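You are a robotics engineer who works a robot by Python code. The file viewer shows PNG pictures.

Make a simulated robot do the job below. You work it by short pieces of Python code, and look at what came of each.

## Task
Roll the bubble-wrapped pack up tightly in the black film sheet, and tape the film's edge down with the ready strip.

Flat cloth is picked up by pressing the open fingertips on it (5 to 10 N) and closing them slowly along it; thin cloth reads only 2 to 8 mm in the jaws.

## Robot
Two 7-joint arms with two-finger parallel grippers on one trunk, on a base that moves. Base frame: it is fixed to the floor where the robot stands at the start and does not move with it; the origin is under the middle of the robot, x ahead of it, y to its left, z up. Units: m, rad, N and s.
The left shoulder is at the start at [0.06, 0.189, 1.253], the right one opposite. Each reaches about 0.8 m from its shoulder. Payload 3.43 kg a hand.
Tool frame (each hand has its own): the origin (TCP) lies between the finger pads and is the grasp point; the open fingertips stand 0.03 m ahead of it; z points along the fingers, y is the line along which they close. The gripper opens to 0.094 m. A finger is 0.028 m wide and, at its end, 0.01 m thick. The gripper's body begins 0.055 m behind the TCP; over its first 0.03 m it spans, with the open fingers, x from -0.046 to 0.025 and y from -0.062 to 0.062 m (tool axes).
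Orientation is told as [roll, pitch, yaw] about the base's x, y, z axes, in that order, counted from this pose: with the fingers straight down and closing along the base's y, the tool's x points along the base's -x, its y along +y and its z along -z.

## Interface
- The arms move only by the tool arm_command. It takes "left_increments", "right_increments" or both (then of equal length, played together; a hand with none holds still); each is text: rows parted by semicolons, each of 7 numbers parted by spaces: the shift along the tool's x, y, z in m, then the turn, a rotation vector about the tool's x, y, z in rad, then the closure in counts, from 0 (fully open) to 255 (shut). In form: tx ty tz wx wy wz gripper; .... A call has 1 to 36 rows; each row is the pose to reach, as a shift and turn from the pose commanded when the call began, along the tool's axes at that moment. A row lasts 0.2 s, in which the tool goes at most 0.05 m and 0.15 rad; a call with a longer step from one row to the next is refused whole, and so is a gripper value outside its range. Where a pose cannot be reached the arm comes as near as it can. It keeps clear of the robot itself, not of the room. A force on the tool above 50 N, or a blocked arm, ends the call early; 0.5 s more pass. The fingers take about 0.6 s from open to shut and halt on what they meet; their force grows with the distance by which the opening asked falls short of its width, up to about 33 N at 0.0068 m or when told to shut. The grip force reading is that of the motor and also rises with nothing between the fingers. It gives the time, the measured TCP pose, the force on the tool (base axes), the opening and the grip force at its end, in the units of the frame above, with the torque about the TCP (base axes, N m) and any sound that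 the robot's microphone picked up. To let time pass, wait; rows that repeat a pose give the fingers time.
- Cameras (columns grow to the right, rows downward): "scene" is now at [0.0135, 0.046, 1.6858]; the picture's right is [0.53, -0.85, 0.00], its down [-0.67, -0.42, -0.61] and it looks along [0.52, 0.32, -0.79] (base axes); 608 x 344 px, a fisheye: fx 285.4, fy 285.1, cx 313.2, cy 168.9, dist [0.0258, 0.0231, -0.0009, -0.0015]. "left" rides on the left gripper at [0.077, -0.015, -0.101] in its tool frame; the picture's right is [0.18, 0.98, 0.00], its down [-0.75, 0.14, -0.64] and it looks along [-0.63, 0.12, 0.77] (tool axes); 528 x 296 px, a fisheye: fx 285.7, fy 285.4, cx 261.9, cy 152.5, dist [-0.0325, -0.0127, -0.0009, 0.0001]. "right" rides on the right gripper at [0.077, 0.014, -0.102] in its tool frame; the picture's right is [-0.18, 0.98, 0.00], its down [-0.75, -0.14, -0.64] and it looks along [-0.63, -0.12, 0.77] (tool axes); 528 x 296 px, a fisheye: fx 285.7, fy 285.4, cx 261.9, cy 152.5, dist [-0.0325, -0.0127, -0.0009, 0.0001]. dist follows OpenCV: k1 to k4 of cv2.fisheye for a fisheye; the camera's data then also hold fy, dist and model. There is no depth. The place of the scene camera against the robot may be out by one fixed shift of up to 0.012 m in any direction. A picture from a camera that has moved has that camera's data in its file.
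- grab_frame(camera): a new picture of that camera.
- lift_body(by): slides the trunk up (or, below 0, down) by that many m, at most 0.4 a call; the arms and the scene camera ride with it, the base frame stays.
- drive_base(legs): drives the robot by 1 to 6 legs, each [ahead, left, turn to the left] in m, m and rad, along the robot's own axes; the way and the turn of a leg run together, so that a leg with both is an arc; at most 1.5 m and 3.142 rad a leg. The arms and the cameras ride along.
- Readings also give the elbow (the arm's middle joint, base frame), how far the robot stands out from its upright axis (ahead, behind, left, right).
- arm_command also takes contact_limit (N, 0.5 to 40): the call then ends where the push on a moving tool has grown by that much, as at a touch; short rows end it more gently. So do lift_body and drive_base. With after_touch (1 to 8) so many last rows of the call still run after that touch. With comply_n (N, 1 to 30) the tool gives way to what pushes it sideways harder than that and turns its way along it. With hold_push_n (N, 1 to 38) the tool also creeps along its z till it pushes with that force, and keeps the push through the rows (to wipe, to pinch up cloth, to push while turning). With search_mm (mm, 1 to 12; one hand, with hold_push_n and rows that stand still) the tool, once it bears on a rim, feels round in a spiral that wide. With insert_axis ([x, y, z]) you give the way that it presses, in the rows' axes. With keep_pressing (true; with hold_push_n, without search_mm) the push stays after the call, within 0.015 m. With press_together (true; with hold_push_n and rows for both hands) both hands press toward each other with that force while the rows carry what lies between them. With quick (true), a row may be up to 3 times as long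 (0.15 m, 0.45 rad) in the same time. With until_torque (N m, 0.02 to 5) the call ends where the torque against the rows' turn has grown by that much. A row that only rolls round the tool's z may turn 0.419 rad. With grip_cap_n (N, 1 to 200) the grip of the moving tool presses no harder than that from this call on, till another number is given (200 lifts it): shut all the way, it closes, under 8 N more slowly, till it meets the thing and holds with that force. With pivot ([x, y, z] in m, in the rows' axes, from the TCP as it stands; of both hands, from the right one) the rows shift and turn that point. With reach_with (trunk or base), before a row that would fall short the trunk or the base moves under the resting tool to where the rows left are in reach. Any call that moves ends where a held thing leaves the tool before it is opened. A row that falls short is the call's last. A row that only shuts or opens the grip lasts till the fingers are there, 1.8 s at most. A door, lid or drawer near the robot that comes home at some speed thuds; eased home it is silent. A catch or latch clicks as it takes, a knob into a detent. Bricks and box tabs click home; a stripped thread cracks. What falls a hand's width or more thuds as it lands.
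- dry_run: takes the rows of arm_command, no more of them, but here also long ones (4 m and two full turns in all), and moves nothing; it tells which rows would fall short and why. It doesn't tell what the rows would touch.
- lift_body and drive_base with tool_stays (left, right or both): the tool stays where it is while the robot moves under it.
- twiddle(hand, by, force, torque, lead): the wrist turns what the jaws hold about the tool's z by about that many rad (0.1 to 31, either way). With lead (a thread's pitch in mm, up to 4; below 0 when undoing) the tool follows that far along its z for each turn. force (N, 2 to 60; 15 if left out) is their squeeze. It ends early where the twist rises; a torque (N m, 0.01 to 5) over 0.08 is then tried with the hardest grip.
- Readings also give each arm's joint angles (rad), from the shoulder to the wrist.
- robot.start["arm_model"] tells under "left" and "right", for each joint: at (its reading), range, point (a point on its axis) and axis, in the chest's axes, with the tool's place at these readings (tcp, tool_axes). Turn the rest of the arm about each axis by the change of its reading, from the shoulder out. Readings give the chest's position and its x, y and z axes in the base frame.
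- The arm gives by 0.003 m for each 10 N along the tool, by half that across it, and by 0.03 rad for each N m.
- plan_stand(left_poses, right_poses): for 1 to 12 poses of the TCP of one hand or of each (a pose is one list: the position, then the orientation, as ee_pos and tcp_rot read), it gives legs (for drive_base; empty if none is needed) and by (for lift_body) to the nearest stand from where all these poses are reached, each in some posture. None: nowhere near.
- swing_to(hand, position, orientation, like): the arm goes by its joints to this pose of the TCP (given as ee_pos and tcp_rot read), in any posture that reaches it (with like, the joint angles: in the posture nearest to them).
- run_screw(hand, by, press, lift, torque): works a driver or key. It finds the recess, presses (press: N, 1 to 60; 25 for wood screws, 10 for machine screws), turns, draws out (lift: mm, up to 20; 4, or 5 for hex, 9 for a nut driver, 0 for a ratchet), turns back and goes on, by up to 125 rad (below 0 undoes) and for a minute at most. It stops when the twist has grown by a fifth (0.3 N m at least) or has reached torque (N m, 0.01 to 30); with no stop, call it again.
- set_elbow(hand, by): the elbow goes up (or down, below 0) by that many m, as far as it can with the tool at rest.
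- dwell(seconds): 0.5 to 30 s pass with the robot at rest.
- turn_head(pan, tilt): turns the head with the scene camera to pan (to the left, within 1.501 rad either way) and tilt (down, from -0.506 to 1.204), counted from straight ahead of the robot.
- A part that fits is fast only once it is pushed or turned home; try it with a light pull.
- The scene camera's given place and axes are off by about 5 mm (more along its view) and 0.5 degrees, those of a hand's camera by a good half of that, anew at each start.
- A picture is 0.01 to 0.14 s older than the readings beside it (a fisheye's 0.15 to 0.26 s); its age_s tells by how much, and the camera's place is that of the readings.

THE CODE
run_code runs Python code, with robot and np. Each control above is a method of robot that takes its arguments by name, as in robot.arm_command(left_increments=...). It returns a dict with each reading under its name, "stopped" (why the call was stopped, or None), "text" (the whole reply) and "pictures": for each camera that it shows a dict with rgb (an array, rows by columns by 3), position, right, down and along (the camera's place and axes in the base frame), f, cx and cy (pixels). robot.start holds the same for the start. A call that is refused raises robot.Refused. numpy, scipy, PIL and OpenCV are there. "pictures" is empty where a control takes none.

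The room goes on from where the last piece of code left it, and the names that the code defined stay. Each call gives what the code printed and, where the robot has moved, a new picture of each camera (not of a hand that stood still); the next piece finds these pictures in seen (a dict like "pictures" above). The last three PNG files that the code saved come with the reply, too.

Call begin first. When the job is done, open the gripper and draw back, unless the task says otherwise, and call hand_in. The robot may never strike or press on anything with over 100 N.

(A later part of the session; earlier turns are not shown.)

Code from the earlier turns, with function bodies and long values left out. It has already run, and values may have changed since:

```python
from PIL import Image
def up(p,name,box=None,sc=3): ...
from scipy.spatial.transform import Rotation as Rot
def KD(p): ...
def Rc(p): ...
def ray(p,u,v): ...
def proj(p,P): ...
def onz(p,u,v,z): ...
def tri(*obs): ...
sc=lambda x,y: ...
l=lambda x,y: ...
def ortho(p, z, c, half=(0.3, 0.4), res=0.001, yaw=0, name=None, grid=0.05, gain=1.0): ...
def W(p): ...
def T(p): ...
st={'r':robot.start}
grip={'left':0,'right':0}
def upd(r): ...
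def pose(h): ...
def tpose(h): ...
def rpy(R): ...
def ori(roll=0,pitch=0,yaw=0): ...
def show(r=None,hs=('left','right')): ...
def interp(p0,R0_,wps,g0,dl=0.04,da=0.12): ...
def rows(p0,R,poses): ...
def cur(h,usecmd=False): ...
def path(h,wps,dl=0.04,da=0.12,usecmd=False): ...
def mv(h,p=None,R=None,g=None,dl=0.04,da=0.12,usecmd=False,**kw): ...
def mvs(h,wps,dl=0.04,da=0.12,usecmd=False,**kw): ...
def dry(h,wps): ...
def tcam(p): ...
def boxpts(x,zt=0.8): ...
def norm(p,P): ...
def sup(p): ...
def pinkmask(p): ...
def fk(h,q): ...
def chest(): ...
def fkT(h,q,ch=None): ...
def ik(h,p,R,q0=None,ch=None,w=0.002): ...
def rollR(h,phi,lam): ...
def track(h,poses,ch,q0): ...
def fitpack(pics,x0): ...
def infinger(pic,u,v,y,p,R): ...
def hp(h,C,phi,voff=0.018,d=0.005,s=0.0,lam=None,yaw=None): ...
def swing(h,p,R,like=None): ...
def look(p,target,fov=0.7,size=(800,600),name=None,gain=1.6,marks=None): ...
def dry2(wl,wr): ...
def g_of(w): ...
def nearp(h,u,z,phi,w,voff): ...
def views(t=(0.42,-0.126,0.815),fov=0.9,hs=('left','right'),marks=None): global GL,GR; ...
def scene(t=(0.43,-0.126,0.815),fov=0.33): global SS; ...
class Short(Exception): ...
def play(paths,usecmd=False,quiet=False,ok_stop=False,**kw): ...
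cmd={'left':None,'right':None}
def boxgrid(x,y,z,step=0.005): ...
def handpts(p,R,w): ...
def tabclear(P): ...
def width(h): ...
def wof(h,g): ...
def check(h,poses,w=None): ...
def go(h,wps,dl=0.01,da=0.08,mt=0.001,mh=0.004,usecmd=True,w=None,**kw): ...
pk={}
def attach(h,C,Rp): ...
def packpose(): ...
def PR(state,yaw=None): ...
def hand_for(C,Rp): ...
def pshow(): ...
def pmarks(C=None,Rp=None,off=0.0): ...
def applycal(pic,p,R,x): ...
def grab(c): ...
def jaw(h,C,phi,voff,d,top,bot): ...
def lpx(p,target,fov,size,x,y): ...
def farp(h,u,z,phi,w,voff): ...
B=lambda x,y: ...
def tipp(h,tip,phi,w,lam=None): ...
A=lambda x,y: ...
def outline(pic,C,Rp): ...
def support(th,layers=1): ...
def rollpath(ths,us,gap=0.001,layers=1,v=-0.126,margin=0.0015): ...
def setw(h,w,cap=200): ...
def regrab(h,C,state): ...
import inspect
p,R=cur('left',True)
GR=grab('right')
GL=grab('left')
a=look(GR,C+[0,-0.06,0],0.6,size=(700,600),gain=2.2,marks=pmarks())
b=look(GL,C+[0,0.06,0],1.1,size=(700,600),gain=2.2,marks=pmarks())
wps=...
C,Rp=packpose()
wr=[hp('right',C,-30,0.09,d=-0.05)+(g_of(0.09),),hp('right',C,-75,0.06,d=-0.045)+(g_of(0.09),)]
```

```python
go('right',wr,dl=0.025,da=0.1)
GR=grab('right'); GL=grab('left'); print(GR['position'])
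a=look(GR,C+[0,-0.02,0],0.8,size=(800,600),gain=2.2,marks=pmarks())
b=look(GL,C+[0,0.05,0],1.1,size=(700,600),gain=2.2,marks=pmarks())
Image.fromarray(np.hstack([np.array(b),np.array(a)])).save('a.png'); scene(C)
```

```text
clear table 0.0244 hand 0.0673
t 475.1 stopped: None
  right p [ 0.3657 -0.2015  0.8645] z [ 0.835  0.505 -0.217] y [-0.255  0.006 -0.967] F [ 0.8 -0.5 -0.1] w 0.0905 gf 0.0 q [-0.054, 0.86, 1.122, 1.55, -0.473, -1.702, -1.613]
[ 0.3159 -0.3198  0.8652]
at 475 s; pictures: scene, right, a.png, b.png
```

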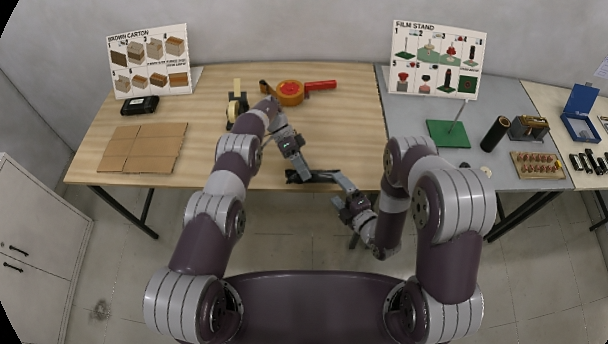

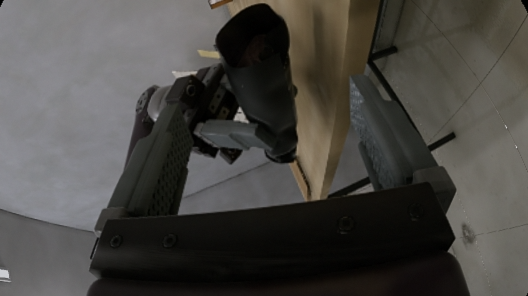

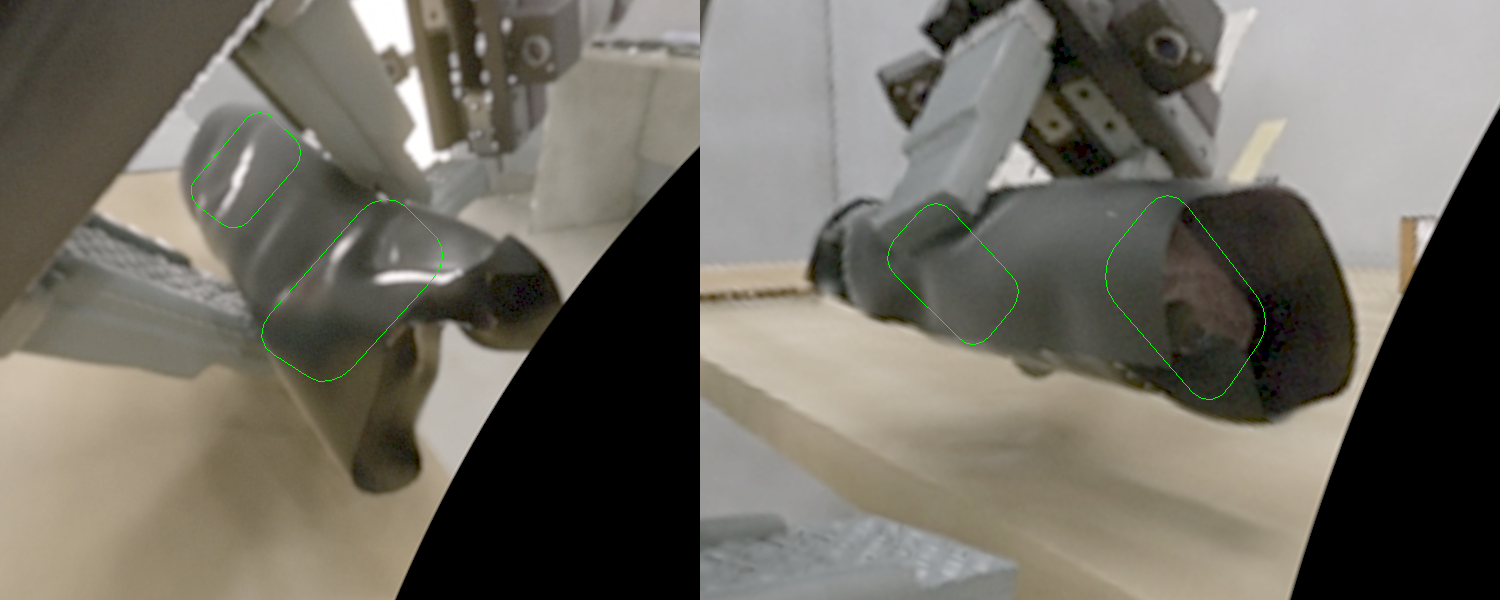

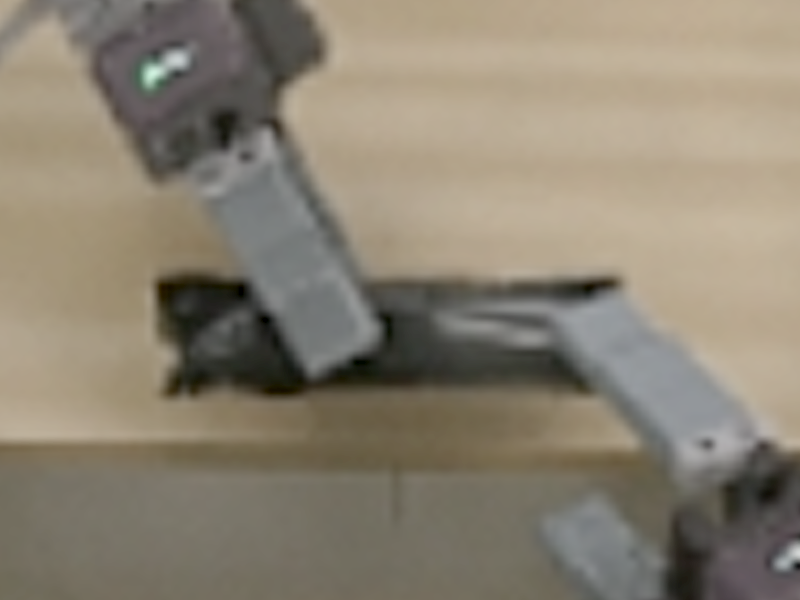

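```python
C,Rp=packpose()
ph=-45.6
go('right',[hp('right',C,-60,0.04,d=-0.05)+(g_of(0.06),),jaw('right',C,ph,0.03,-0.042,0.023,-0.019)],dl=0.015,da=0.08)
setw('right',0.042)
GR=grab('right'); GL=grab('left')
a=look(GR,C+[0,-0.02,0],0.8,size=(800,600),gain=2.2,marks=pmarks())
a.save('a.png'); scene(C)
for h in ('left','right'):
    print([j['range'] for j in robot.start['arm_model'][h]['joints']] if 'joints' in robot.start['arm_model'][h] else robot.start['arm_model'][h])
```

```text
clear table 0.0323 hand 0.0366
t 477.7 stopped: None
  right p [ 0.3877 -0.1699  0.8984] z [ 0.621  0.5   -0.603] y [-0.698  0.002 -0.716] F [ 0.2 -0.3  0.2] w 0.0422 gf 0.0 q [-0.166, 0.546, 0.846, 1.859, -0.468, -1.023, -1.182]
right width 0.0422
{'at': [0.42342, 0.61087, 0.28431, 1.57533, 0.00017, 0.67108, -0.42342], 'range': [[-2.25147, 2.25147], [-0.31416, 2.70526], [-0.45379, 1.65806], [0.03491, 2.56563], [-2.86234, 2.86234], [-2.00713, 0.95993], [-3.00197, 3.00197]], 'point': [[0.0585, 0.1878, -0.0994], [0.0584, 0.1877, 0.0006], [0.1413, 0.225, 0.1308], [0.2739, 0.2847, 0.2033], [0.3478, 0.318, 0.1572], [0.4523, 0.3651, 0.0134], [0.4524, 0.3652, -0.0566]], 'axis': [[-0.0013, -0.0009, 1.0], [-0.4108, 0.9117, 0.0003], [-0.4108, 0.9117, 0.0003], [-0.4108, 0.9117, 0.0003], [-0.5681, -0.2562, 0.7821], [-0.4109, 0.9117, 0.0002], [-0.0015, -0.0009, 1.0]], 'slides': [False, False, False, False, False, False, False], 'tcp': [0.4526, 0.3653, -0.1916], 'tool_axes': [[-1.0, 0.0, -0.0015], [0.0, 1.0, 0.0009], [0.0015, 0.0009, -1.0]]}
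{'at': [-0.59498, 0.01518, 0.29915, 2.21168, -0.0007, 0.6154, 0.59568], 'range': [[-2.25147, 2.25147], [-0.31416, 2.70526], [-0.45379, 1.65806], [0.03491, 2.56563], [-2.86234, 2.86234], [-2.00713, 0.95993], [-3.00197, 3.00197]], 'point': [[0.0585, -0.1899, -0.0997], [0.0584, -0.19, 0.0003], [0.0602, -0.1888, 0.159], [0.128, -0.1429, 0.2994], [0.1929, -0.099, 0.2489], [0.281, -0.0393, 0.099], [0.2811, -0.0392, 0.029]], 'axis': [[0.0013, 0.0009, -1.0], [-0.5605, 0.8281, 0.0], [-0.5605, 0.8281, 0.0], [-0.5605, 0.8281, 0.0], [0.4793, 0.3245, -0.8155], [-0.561, 0.8278, -0.0003], [0.0017, 0.0008, -1.0]], 'slides': [False, False, False, False, False, False, False], 'tcp': [0.2814, -0.0391, -0.106], 'tool_axes': [[-1.0, 0.0001, -0.0017], [0.0001, 1.0, 0.0008], [0.0017, 0.0008, -1.0]]}
at 478 s; pictures: scene, right, a.png, b.png
```

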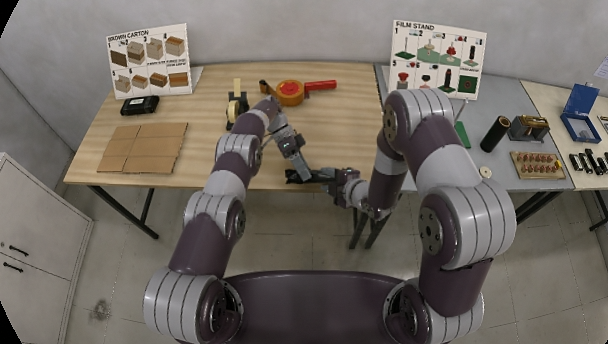

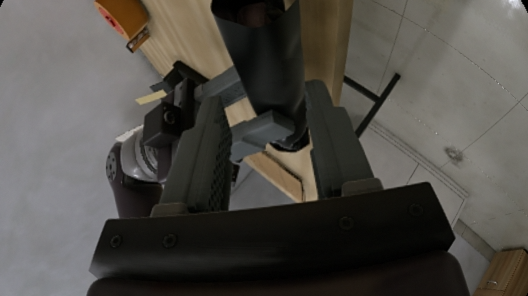

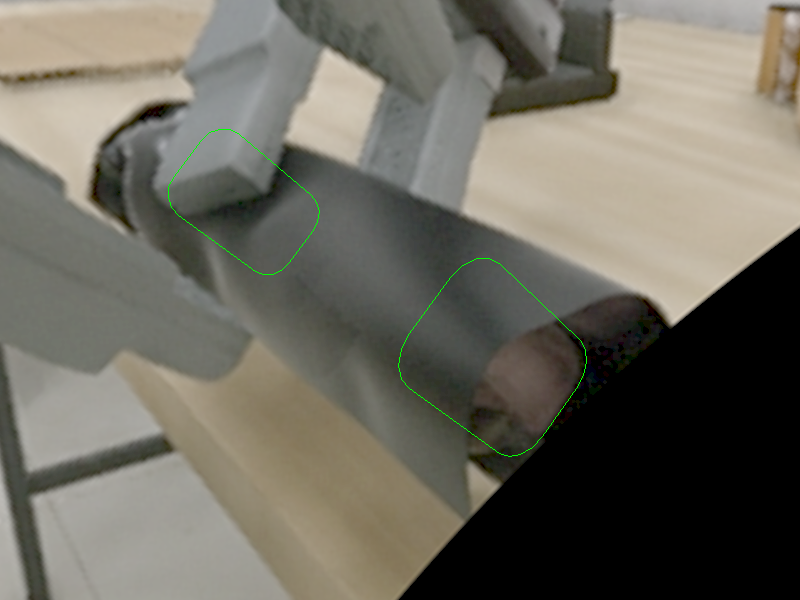

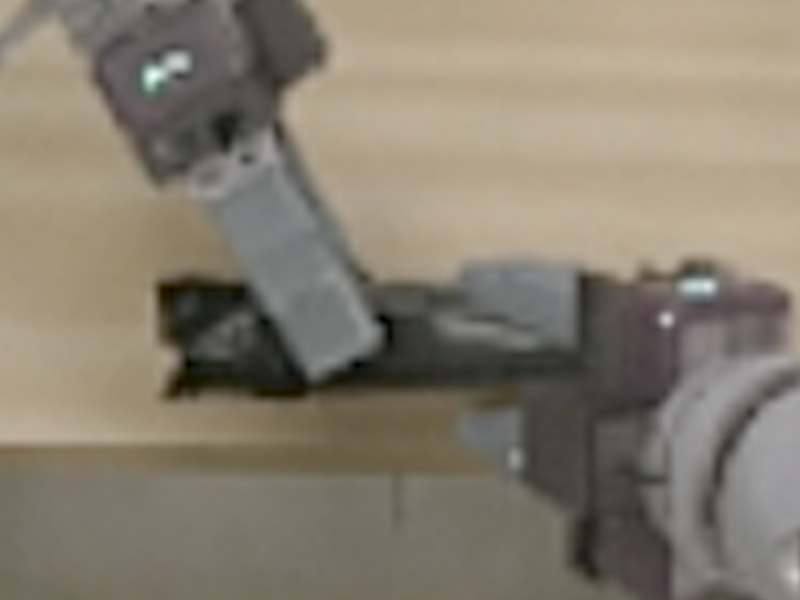

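```python
go('right',[jaw('right',C,ph,0.022,-0.022,0.023,-0.019),jaw('right',C,ph,0.021,-0.01,0.025,-0.017),jaw('right',C,ph,0.021,0.008,0.0255,-0.0165)],dl=0.003,da=0.08,contact_limit=5)
GR=grab('right'); GL=grab('left')
a=look(GR,C+[0,-0.03,0],0.9,size=(800,600),gain=2.2,marks=pmarks())
b=look(GL,C+[0,0.03,0],1.1,size=(700,600),gain=2.2,marks=pmarks())
Image.fromarray(np.hstack([np.array(b),np.array(a)])).save('a.png'); scene(C)
```

```text
clear table 0.0205 hand 0.0244
t 482.4 stopped: None
  right p [ 0.4258 -0.1611  0.865 ] z [ 0.621  0.5   -0.603] y [-0.698  0.002 -0.716] F [-0.1  0.2 -0.9] w 0.0422 gf 0.3 q [-0.175, 0.712, 0.799, 1.672, -0.48, -0.962, -1.141]
at 482 s; pictures: scene, right, a.png, b.png
```

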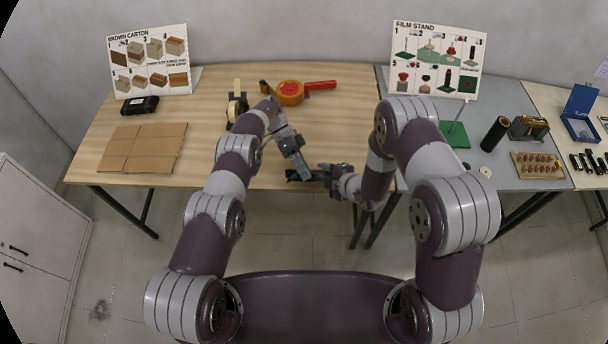

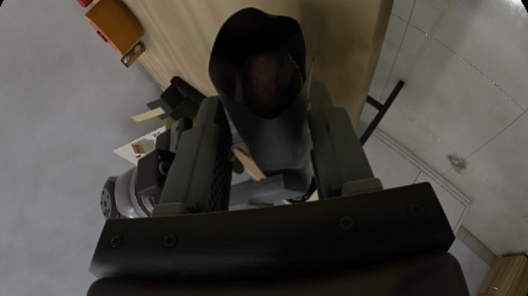

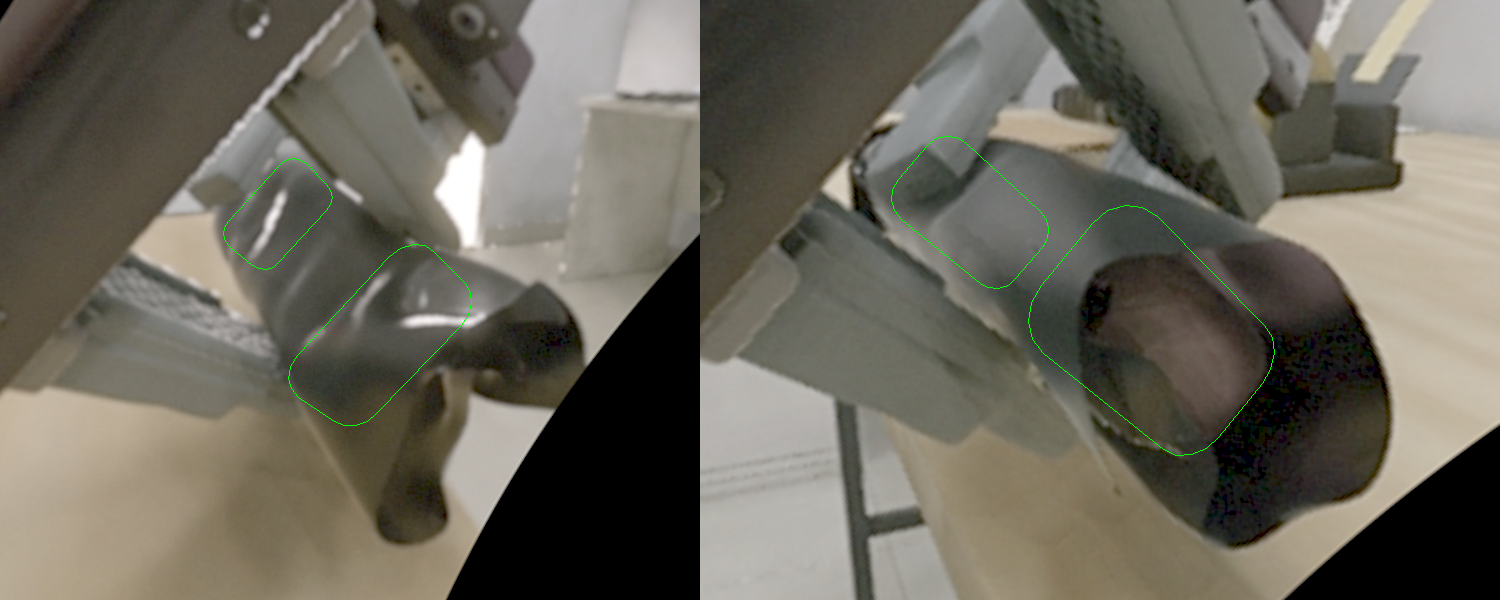

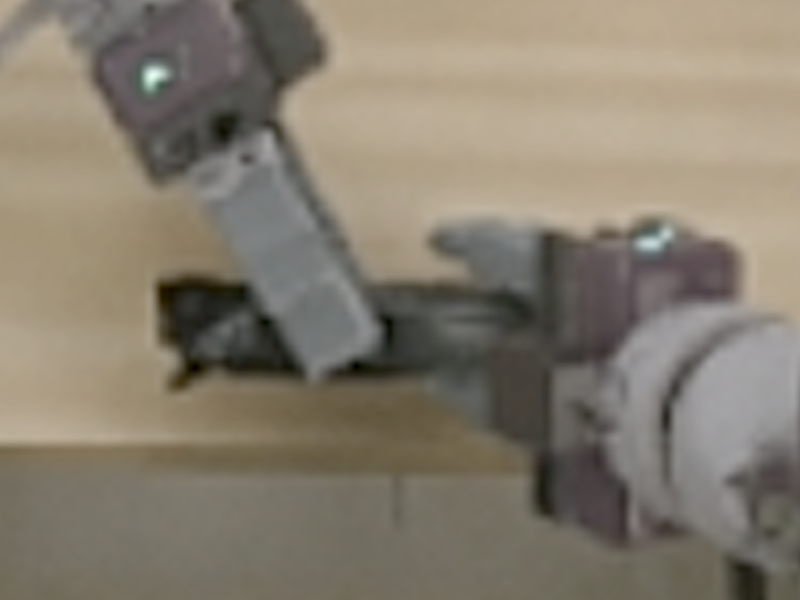

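```python
def pics(t=None,fr=0.9,fl=1.1):
    global GR,GL
    C,Rp=packpose()
    GR=grab('right'); GL=grab('left')
    a=look(GR,C-0.03*Rp[:,1],fr,size=(800,600),gain=2.2,marks=pmarks())
    b=look(GL,C+0.03*Rp[:,1],fl,size=(700,600),gain=2.2,marks=pmarks())
    Image.fromarray(np.hstack([np.array(b),np.array(a)])).save('a.png')
go('right',[jaw('right',C,ph,0.021,0.008,0.022,-0.020),jaw('right',C,ph,0.027,-0.008,0.022,-0.020),jaw('right',C,ph,0.027,-0.008,0.0275,-0.0145),jaw('right',C,ph,0.027,0.010,0.0275,-0.0145)],dl=0.003,da=0.08,contact_limit=5)
pics()
```

```text
clear table 0.0180 hand 0.0278
t 486.0 stopped: None
  right p [ 0.428  -0.1664  0.8654] z [ 0.621  0.5   -0.603] y [-0.698  0.002 -0.716] F [-0.7 -0.6 -0.7] w 0.0423 gf 0.6 q [-0.154, 0.712, 0.796, 1.667, -0.503, -0.955, -1.138]
at 486 s; pictures: scene, right, a.png
```

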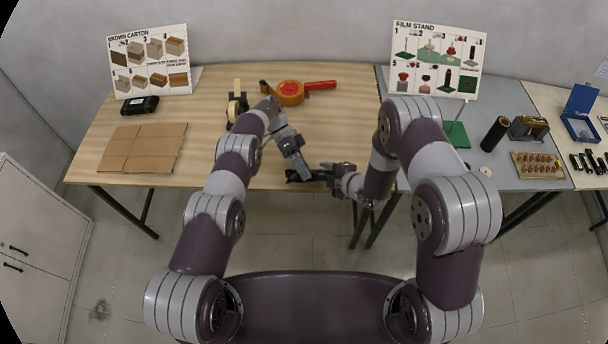

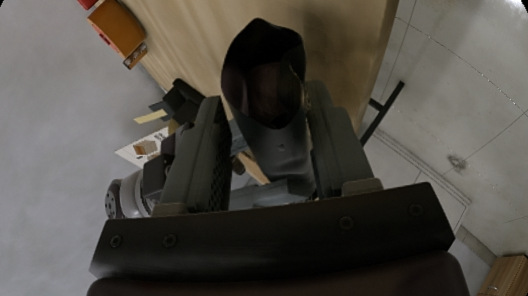

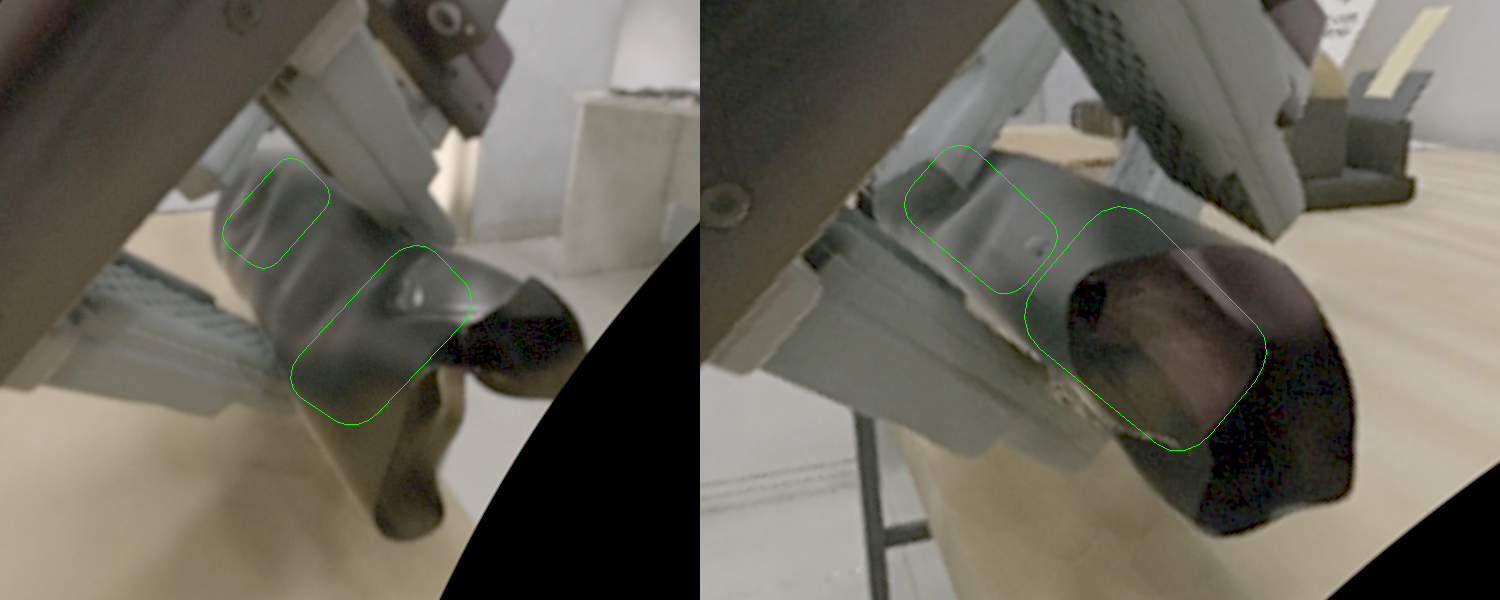

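```python
go('right',[jaw('right',C,ph,0.027,0.010,0.0235,-0.0185),jaw('right',C,ph,0.021,-0.004,0.0235,-0.0185),jaw('right',C,ph,0.021,-0.004,0.0225,-0.0195)],dl=0.003,da=0.08,contact_limit=5)
setw('right',0.035)
go('right',[jaw('right',C,ph,0.021,-0.004,0.0205,-0.0145),jaw('right',C,ph,0.021,0.010,0.0205,-0.0145)],dl=0.002,da=0.08,contact_limit=5)
pics()
p,R,_=jaw('right',C,ph,0.021,0.010,0.017,-0.015)
mv('right',p,R,255,usecmd=True,grip_cap_n=10)
mv('right',None,None,255,usecmd=True,grip_cap_n=10)
GR=grab('right'); look(GR,C+[0,-0.03,0],0.9,size=(800,600),gain=2.2,marks=pmarks(),name='b.png')
```

```text
clear table 0.0176 hand 0.0271
t 488.3 stopped: None
  right p [ 0.4148 -0.1611  0.8717] z [ 0.621  0.5   -0.603] y [-0.698  0.002 -0.716] F [-0.4  0.5 -0.4] w 0.0422 gf 0.0 q [-0.18, 0.674, 0.82, 1.71, -0.468, -0.981, -1.154]
right width 0.0353
clear table 0.0205 hand 0.0247
t 491.0 stopped: None
  right p [ 0.4258 -0.1609  0.8612] z [ 0.622  0.498 -0.604] y [-0.698  0.005 -0.716] F [-1.  -0.4  0.8] w 0.0354 gf 0.7 q [-0.173, 0.719, 0.805, 1.66, -0.482, -0.96, -1.141]
t 491.8 stopped: None
  right p [ 0.4235 -0.162   0.8608] z [ 0.618  0.498 -0.608] y [-0.701  0.001 -0.713] F [-1.   1.1 -0.6] w 0.031 gf 8.4 q [-0.175, 0.719, 0.806, 1.662, -0.48, -0.962, -1.141]
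t 492.1 stopped: None
  right p [ 0.4237 -0.162   0.8609] z [ 0.618  0.498 -0.608] y [-0.701  0.001 -0.713] F [-0.4 -0.2  0.5] w 0.031 gf 8.4 q [-0.175, 0.719, 0.806, 1.662, -0.48, -0.962, -1.143]
  >> left_mean force: [1.04, -0.19, -0.61]
  >> right_mean force: [-0.45, -0.07, -0.12]
at 492 s; pictures: scene, right, a.png, b.png
```

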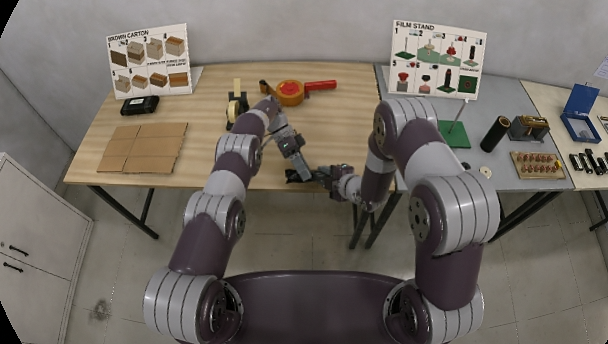

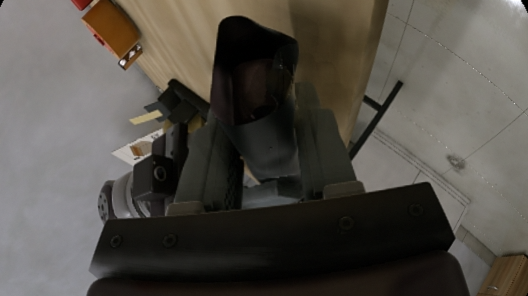

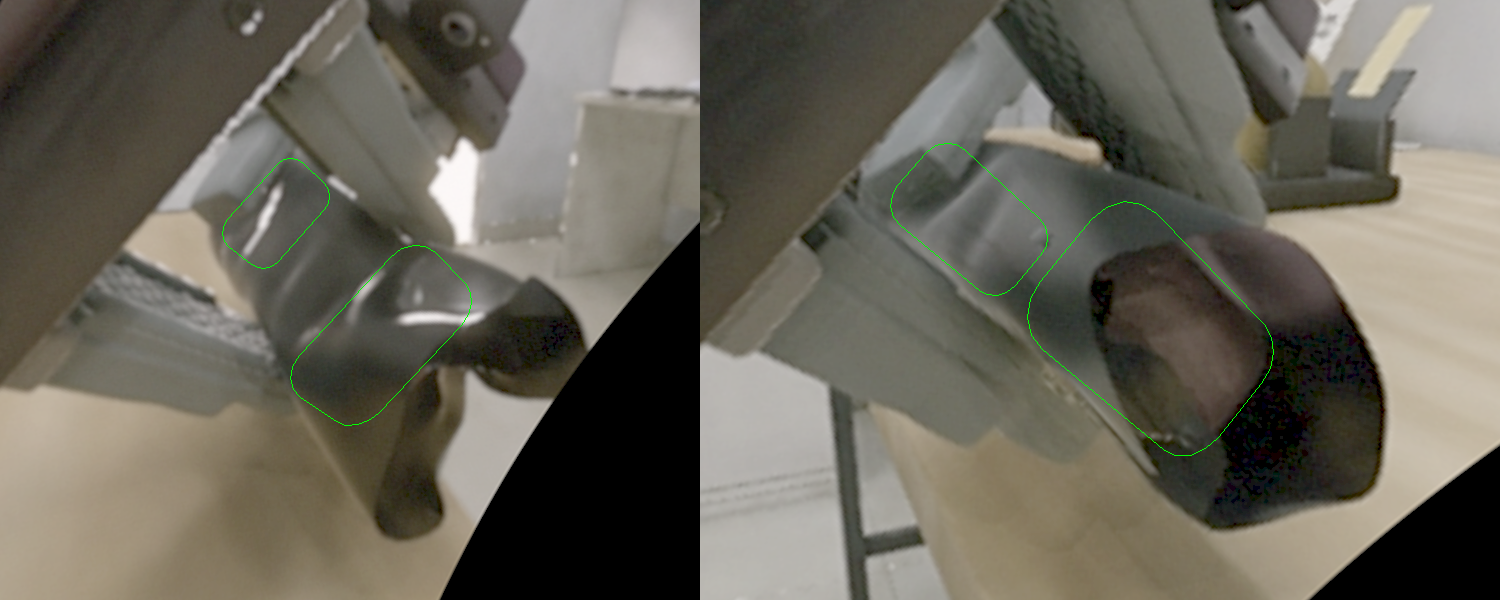

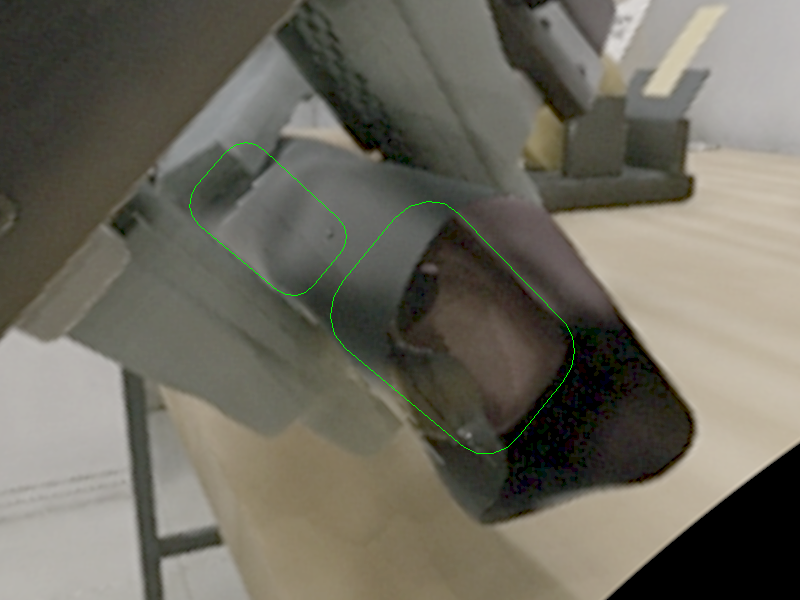

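```python
C,Rp=packpose(); regrab('right',C,404.4)
setw('left',0.056)
p,R=cur('left',True)
er=np.array([np.sin(np.radians(44.4)),0,np.cos(np.radians(44.4))])
go('left',[(p+0.04*er+np.array([0,0.006,0]),R,grip['left'])],dl=0.005)
C,Rp=packpose()
go('left',[hp('left',C,10,0.09,d=-0.05)+(g_of(0.09),)],dl=0.02,da=0.1)
show(); pics(); scene(C)
```

```text
pack [ 0.4356 -0.125   0.8492] axis [0.0009 1.     0.0009] state 44.5
left width 0.0565
clear table 0.0169 hand 0.0308
t 494.6 stopped: None
  left p [ 0.4571 -0.0889  0.874 ] z [-0.605 -0.499 -0.621] y [ 0.716  0.001 -0.698] F [-0.1 -0.3 -0.1] w 0.0565 gf 0.1 q [-0.093, 1.831, -0.262, 0.449, -2.543, -1.808, 1.805]
  >> left hand out of reach, approached as far as the arm can: row 4 (row 4: the arm is stretched; short by 0.005 m and 0.0 rad)
Traceback (most recent call last):
  File "code97", line 5, in <module>
    go('left',[(p+0.04*er+np.array([0,0.006,0]),R,grip['left'])],dl=0.005)
    ~~^^^^^^^^^^^^^^^^^^^^^^^^^^^^^^^^^^^^^^^^^^^^^^^^^^^^^^^^^^^^^^^^^^^^
  File "code30", line 28, in go
    return play({h:ps},usecmd,**kw)
  File "code24", line 16, in play
    if short or (r['stopped'] and not ok_stop and 'contact_limit' not in kw): raise Short('halted')
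                                                                              ^^^^^^^^^^^^^^^^^^^^^
Short: halted
at 495 s; pictures: scene, left
```

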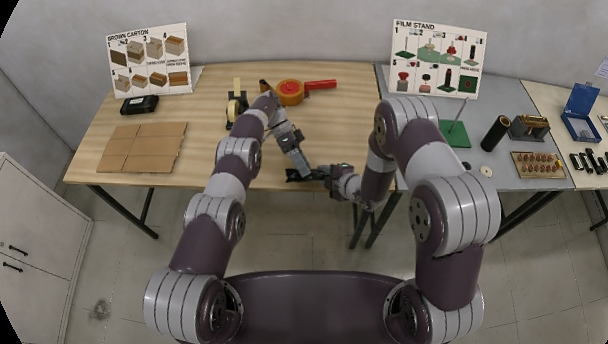

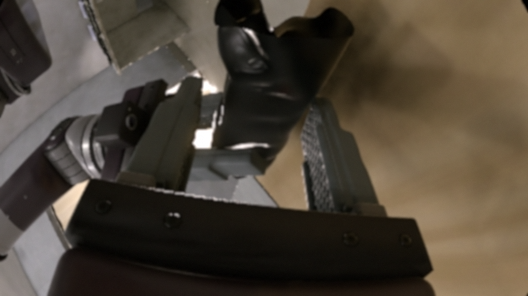

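```python
C,Rp=packpose()
cmd['left']=None
setw('left',0.08)
wl=[hp('left',C,32,0.022,d=-0.02)+(g_of(0.08),),hp('left',C,20,0.03,d=-0.04)+(g_of(0.08),),hp('left',C,0,0.08,d=-0.06)+(g_of(0.09),)]
dry('left',wl)
go('left',wl,dl=0.01,da=0.08)
show(); pics(); scene(C)
```

```text
left width 0.0807
every row is in reach
clear table 0.0213 hand 0.0380
t 498.2 stopped: None
  left p [ 0.4353 -0.029   0.935 ] z [-0.001 -0.501 -0.865] y [ 1.    -0.001  0.   ] F [0.7 0.8 0.3] w 0.0893 gf 0.1 q [0.019, 0.937, -0.106, 1.831, -2.26, -0.705, 0.791]
t 498.2 stopped: None
  left p [ 0.4353 -0.029   0.935 ] z [-0.001 -0.501 -0.865] y [ 1.    -0.001  0.   ] F [0.7 0.8 0.3] w 0.0893 gf 0.1 q [0.019, 0.937, -0.106, 1.831, -2.26, -0.705, 0.791]
  right p [ 0.4241 -0.1619  0.8605] z [ 0.618  0.501 -0.606] y [-0.701  0.002 -0.714] F [ 0.4 -0.4  0.5] w 0.031 gf 8.5 q [-0.173, 0.726, 0.768, 1.696, -0.482, -0.965, -1.143]
at 498 s; pictures: scene, left, a.png, b.png
```

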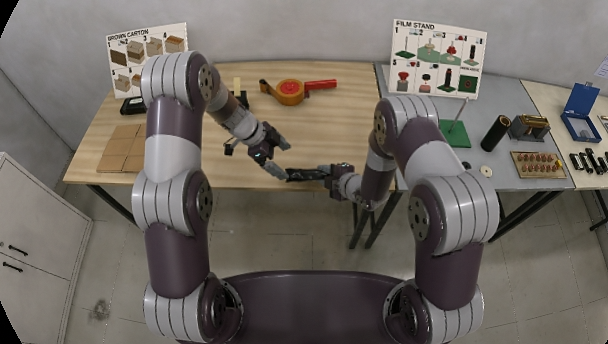

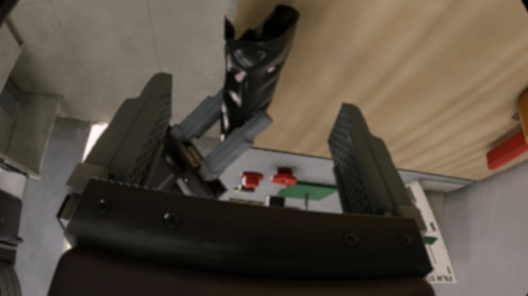

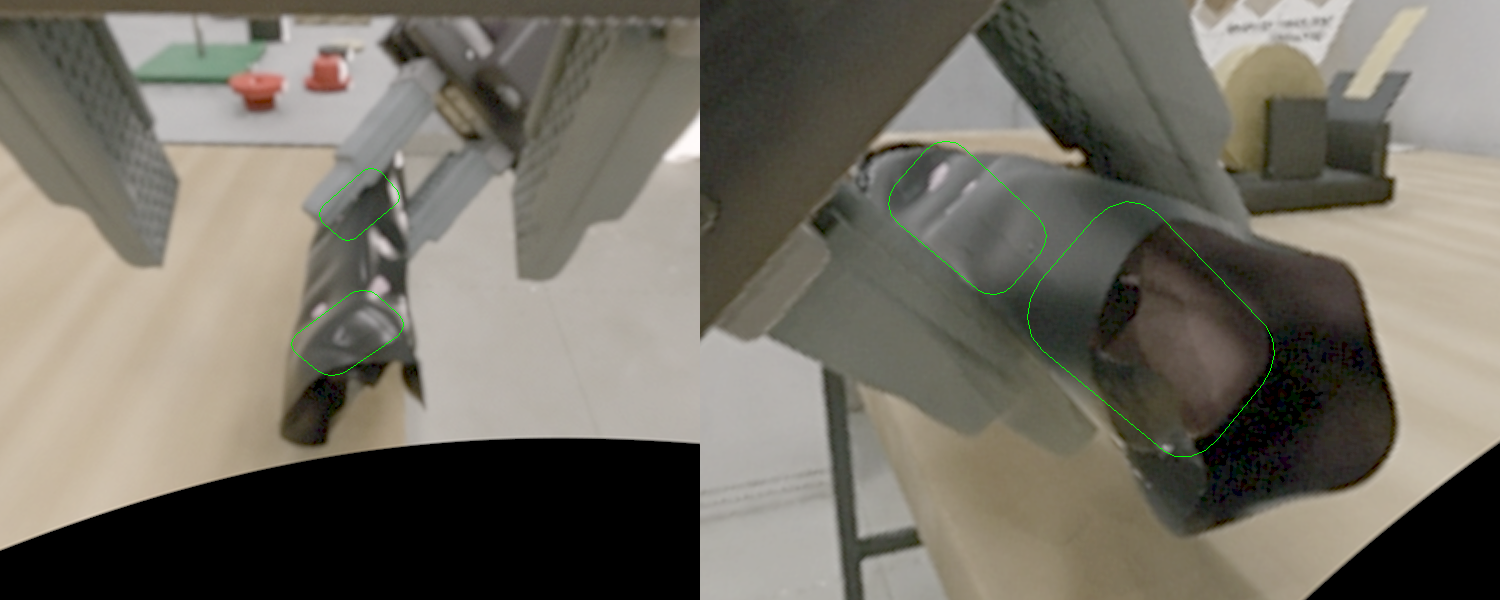

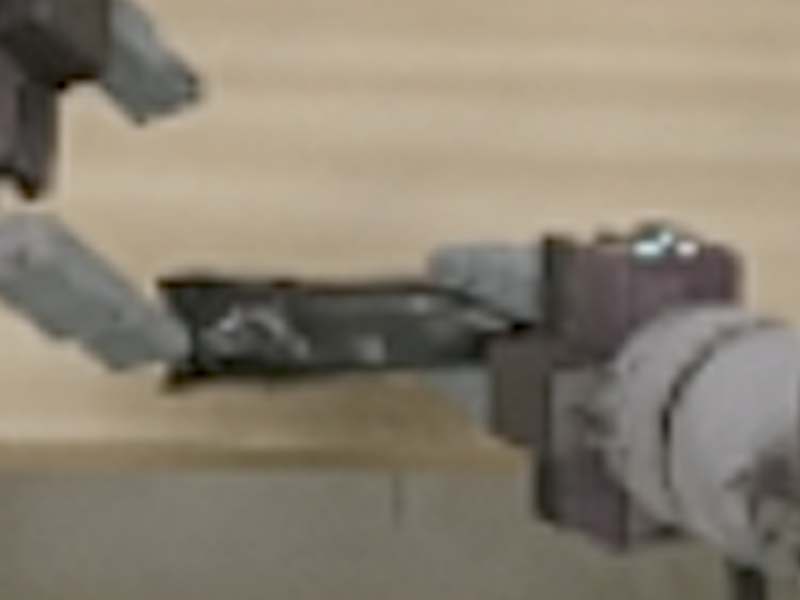

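```python
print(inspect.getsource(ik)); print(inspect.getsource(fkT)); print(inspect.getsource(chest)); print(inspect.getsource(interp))
def PB(psi):
    a=np.radians(psi); x=np.array([np.cos(a),np.sin(a),0]); z=np.array([0,0,-1.]); return np.stack([x,np.cross(z,x),z],1)
print(st['r']['text'])
```

```text
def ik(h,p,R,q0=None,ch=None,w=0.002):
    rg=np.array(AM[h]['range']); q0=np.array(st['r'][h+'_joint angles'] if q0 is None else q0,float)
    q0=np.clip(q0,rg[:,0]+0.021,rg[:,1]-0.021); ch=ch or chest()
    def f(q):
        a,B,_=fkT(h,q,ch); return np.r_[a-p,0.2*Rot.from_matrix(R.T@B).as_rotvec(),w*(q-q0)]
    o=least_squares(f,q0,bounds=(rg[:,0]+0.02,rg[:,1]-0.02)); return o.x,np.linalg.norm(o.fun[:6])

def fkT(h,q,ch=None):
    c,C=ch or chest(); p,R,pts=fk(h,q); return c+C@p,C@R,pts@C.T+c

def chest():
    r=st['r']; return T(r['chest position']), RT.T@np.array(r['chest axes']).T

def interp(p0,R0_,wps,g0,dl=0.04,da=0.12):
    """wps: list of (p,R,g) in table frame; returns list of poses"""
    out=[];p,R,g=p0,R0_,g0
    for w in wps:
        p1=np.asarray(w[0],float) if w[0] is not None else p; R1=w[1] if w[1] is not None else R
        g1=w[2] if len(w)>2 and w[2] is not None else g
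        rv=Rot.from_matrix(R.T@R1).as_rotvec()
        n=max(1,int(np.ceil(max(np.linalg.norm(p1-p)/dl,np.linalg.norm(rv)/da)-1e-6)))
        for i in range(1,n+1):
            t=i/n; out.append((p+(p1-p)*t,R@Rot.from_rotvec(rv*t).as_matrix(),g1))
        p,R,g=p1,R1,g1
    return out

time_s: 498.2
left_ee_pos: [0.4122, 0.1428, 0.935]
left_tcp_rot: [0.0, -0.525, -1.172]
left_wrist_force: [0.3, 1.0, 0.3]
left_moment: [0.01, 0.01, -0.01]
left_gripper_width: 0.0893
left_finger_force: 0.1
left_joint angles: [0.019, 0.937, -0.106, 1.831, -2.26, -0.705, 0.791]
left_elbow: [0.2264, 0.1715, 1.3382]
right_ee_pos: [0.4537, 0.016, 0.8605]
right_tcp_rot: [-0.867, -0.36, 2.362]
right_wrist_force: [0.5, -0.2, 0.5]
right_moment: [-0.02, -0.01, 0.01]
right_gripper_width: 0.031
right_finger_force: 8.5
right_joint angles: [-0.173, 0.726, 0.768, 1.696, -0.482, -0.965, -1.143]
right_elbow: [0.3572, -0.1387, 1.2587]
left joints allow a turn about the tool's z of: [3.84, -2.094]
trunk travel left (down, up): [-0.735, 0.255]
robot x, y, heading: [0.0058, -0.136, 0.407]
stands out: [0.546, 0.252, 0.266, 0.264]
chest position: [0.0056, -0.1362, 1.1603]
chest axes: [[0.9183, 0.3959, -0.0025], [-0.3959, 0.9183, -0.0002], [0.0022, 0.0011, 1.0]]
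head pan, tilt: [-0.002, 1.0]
at 498 s; pictures: none, as the robot has not moved
```

```python
def track(h,poses,q0=None,ch=None):
    q=np.array(st['r'][h+'_joint angles'] if q0 is None else q0); worst=0; Q=[]
    for w in poses:
        q,e=ik(h,w[0],w[1],q,ch); worst=max(worst,e); Q.append(q)
    return np.array(Q),worst
def Rzy(z,y):
    z=np.asarray(z,float); z/=np.linalg.norm(z); y=np.asarray(y,float); y=y-z*(y@z); y/=np.linalg.norm(y); return np.stack([np.cross(y,z),y,z],1)
def hd(a,el=0): a,el=np.radians([a,el]); return np.array([np.cos(a)*np.cos(el),np.sin(a)*np.cos(el),np.sin(el)])
p0,R0_=tpose('right')
for psi in (45,60,75,90):
    p,R,_=hand_for([0.47,-0.127,0.93],PB(psi))
    for sg in (1,):
        rv=Rot.from_matrix(R0_.T@R).as_rotvec()
        ps=interp(p0,R0_,[(p0+[0,0,0.08],R0_),(p,R)],255,0.03,0.15)
        Q,e=track('right',ps)
        print(psi,'rv',rv.round(2),'z',R[:,2].round(2),'x',R[:,0].round(2),'err',round(e,4),Q[-1].round(2))
```

```text
45 rv [ 0.35 -1.01  2.64] z [0.97 0.26 0.  ] x [-0.26  0.97  0.  ] err 0.0 [-0.59  0.94  0.73  1.64  0.34 -1.74  1.63]
60 rv [-0.   -0.92  2.6 ] z [0.87 0.5  0.  ] x [-0.5   0.87  0.  ] err 0.0 [-0.36  1.    0.64  1.75 -0.17 -1.81  1.53]
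75 rv [-0.33 -0.82  2.52] z [0.71 0.71 0.  ] x [-0.71  0.71  0.  ] err 0.0 [-0.13  1.06  0.52  1.76 -0.66 -1.73  1.45]
90 rv [-0.65 -0.72  2.41] z [0.5  0.87 0.  ] x [-0.87  0.5   0.  ] err 0.0 [ 0.02  1.14  0.37  1.71 -1.06 -1.61  1.51]
at 498 s; pictures: none, as the robot has not moved
```

```python
C,Rp=packpose()
go('left',[hp('left',[0.48,0.10,0.95],0,0,d=0)+(g_of(0.09),)],dl=0.03,da=0.1)
p0,R0_=cur('right',True)
p,R,_=hand_for([0.48,-0.127,0.91],PB(75))
wr=[(p0+[0.01,0,0.06],R0_,255),(p,R,255)]
ps=path('right',wr,0.015,0.1,True)
zs=[min((a+B@(pk['c']+pk['R']@np.array([0,s,0])))[2] for s in(-0.08,0.09)) for a,B,_ in ps]; print(np.round(zs,3))
dry('right',wr)
go('right',wr,dl=0.015,da=0.1)
pshow(); C,Rp=packpose(); scene(C); pics()
```

```text
clear table 0.1090 hand 0.1167
t 500.5 stopped: None
  left p [0.4803 0.112  0.975 ] z [-0.004 -0.502 -0.865] y [ 1.    -0.004 -0.003] F [0.2 0.6 0.6] w 0.0893 gf 0.0 q [0.309, 1.031, -0.187, 1.52, -2.557, -1.038, 0.883]
[0.862 0.874 0.886 0.898 0.91  0.906 0.902 0.898 0.894 0.891 0.888 0.885
 0.883 0.881 0.88  0.879 0.878 0.878 0.878 0.878 0.879 0.881 0.882 0.885
 0.887 0.89  0.893 0.896 0.899 0.903 0.906 0.91 ]
every row is in reach
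clear table 0.0325 hand 0.1865
t 507.5 stopped: None
  right p [ 0.438  -0.1323  0.9093] z [0.707 0.707 0.003] y [-0.001 -0.004  1.   ] F [-0.4  0.1 -0.5] w 0.031 gf 8.0 q [-0.12, 1.121, 0.541, 1.669, -0.668, -1.724, 1.456]
pack [ 0.4781 -0.1258  0.9094] axis [ 0.9656 -0.2601 -0.0001] state 359.2
at 508 s; pictures: scene, right, left, b.png, a.png
```

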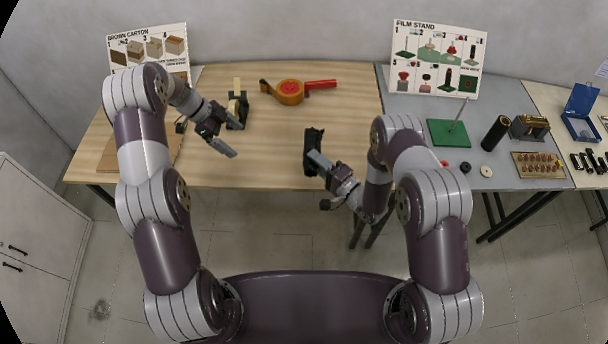

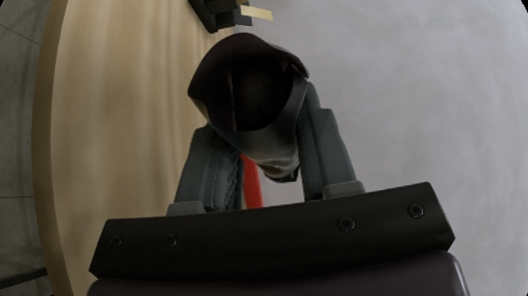

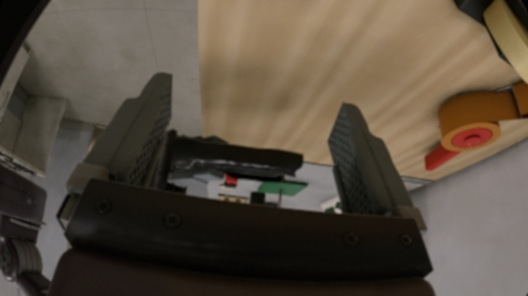

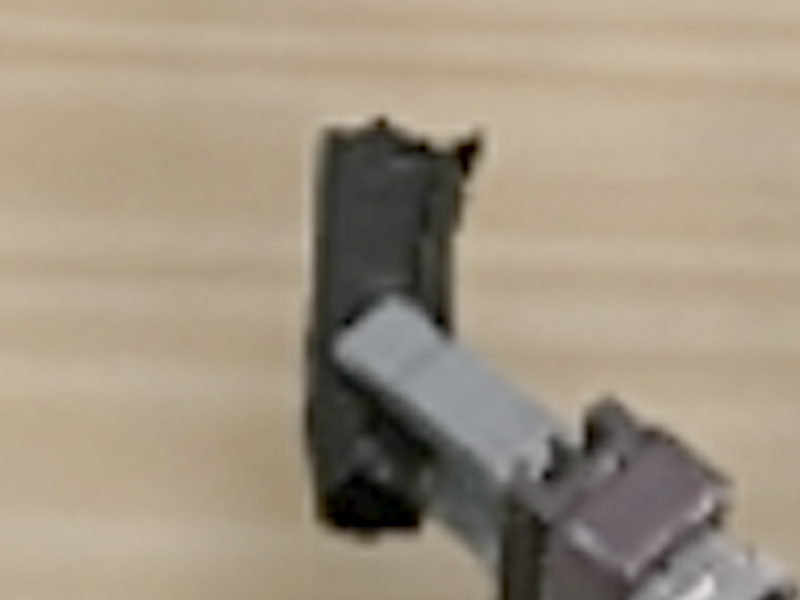

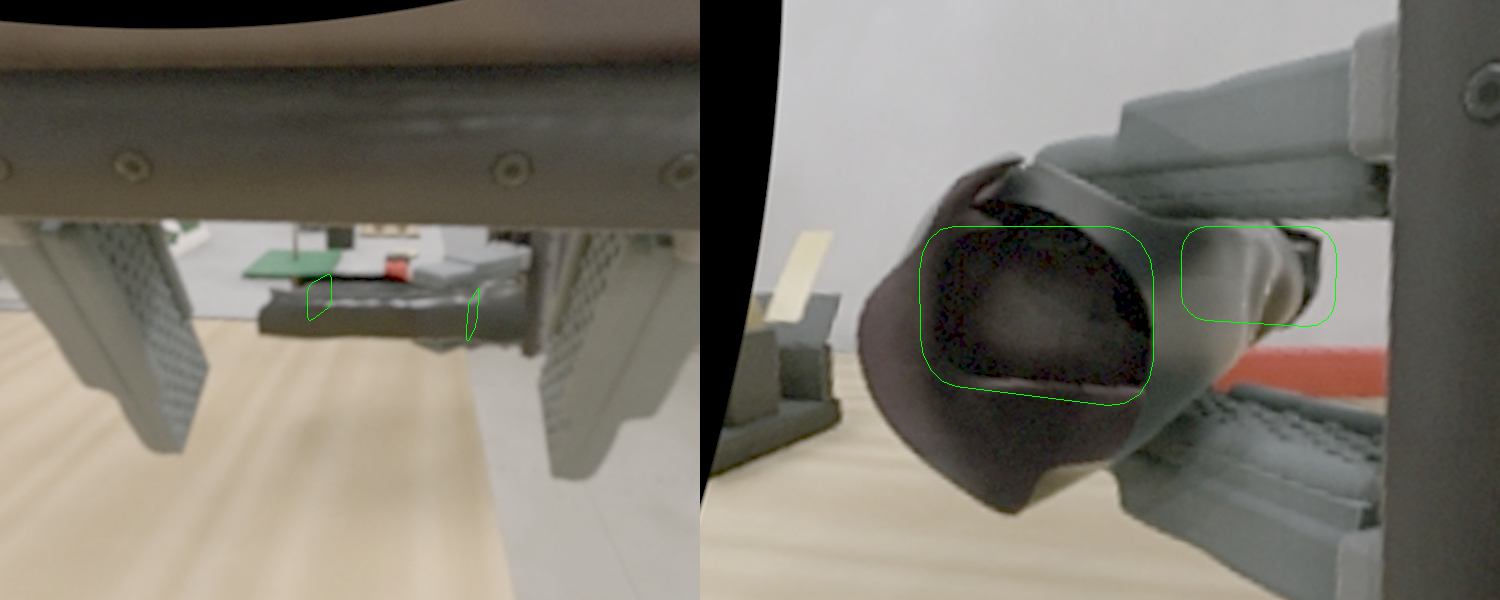

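```python
def Rzx(z,x):
    z=np.asarray(z,float); z/=np.linalg.norm(z); x=np.asarray(x,float); x=x-z*(x@z); x/=np.linalg.norm(x); return np.stack([x,np.cross(z,x),z],1)
p0,R0_=tpose('left')
print(R0_.round(2))
C,Rp=packpose()
for z,x in [(hd(-60,-30),[0,0,1]),(hd(-90,-40),[0,0,1]),(hd(-45,-45),[0,0,1]),(hd(-90,-60),[0,1,0]),(hd(-90,-45),[0,1,0])]:
    R=Rzx(z,x); cam=np.array([0.077,-0.015,-0.101]); al=np.array([-0.63,0.12,0.77])
    p=C+[0.02,0,0]-0.20*(R@al)-R@cam
    Q,e=track('left',interp(p0,R0_,[(p,R)],0,0.03,0.15)); print(z.round(2),p,round(e,4),Q[-1].round(2),'cam',(p+R@cam).round(3),'al',(R@al).round(2))
```

```text
[[ 0.    1.   -0.  ]
 [ 0.86 -0.   -0.5 ]
 [-0.5  -0.   -0.86]]
[ 0.43 -0.75 -0.5 ] [ 0.4952 -0.1027  0.9783] 0.0 [-0.03  0.75  0.33  1.68 -1.26 -0.89 -2.72] cam [ 0.484 -0.053  1.095] al [ 0.07 -0.36 -0.93]
[ 0.   -0.77 -0.64] [ 0.5071 -0.1167  0.981 ] 0.0 [-0.05  1.09 -0.1   1.43 -2.06 -1.05 -2.27] cam [ 0.522 -0.089  1.105] al [-0.12 -0.18 -0.98]
[ 0.5  -0.5  -0.71] [ 0.5024 -0.1174  0.9815] 0.0 [-0.2   0.51  0.57  1.54 -1.19 -0.44 -2.43] cam [ 0.501 -0.095  1.107] al [-0.01 -0.15 -0.99]
[ 0.   -0.5  -0.87] [ 0.4891 -0.0568  0.9308] 0.0 [-0.04  1.08 -0.14  1.55 -2.37 -0.8   1.01] cam [0.474 0.06  0.98 ] al [ 0.12 -0.93 -0.35]
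[ 0.   -0.71 -0.71] [ 0.4891 -0.0536  0.9122] 0.0 [ 0.06  1.19 -0.12  1.49 -2.11 -0.97  0.73] cam [0.474 0.072 0.929] al [ 0.12 -0.99 -0.1 ]
at 508 s; pictures: none, as the robot has not moved
```

```python
R=Rzx(hd(-90,-40),[0,0,1]); p=np.array([0.505,-0.11,0.985])
Rm=Rzx(hd(-90,-45),[1,0,0])
wl=[([0.48,0.09,1.0],Rm,0),([0.49,0.03,1.0],R,0),(p,R,0)]
Q,e=track('left',interp(p0,R0_,wl,0,0.03,0.15)); print(e,Q[-1])
dry('left',wl)
go('left',wl,dl=0.03,da=0.14)
GL=grab('left'); look(GL,C,1.1,size=(900,800),gain=2.4,name='a.png')
```

```text
6.331972356599648e-06 [-0.0351  1.098  -0.1462  1.4647 -2.0619 -1.0522 -2.2744]
every row is in reach
clear table 0.1320 hand 0.0136
t 514.4 stopped: None
  left p [ 0.5044 -0.1095  0.9837] z [-0.    -0.766 -0.643] y [-1.    -0.002  0.003] F [-0.3 -0.5 -0.2] w 0.094 gf 0.2 q [-0.038, 1.035, -0.028, 1.422, -2.058, -1.044, -2.283]
at 514 s; pictures: scene, left, a.png
```

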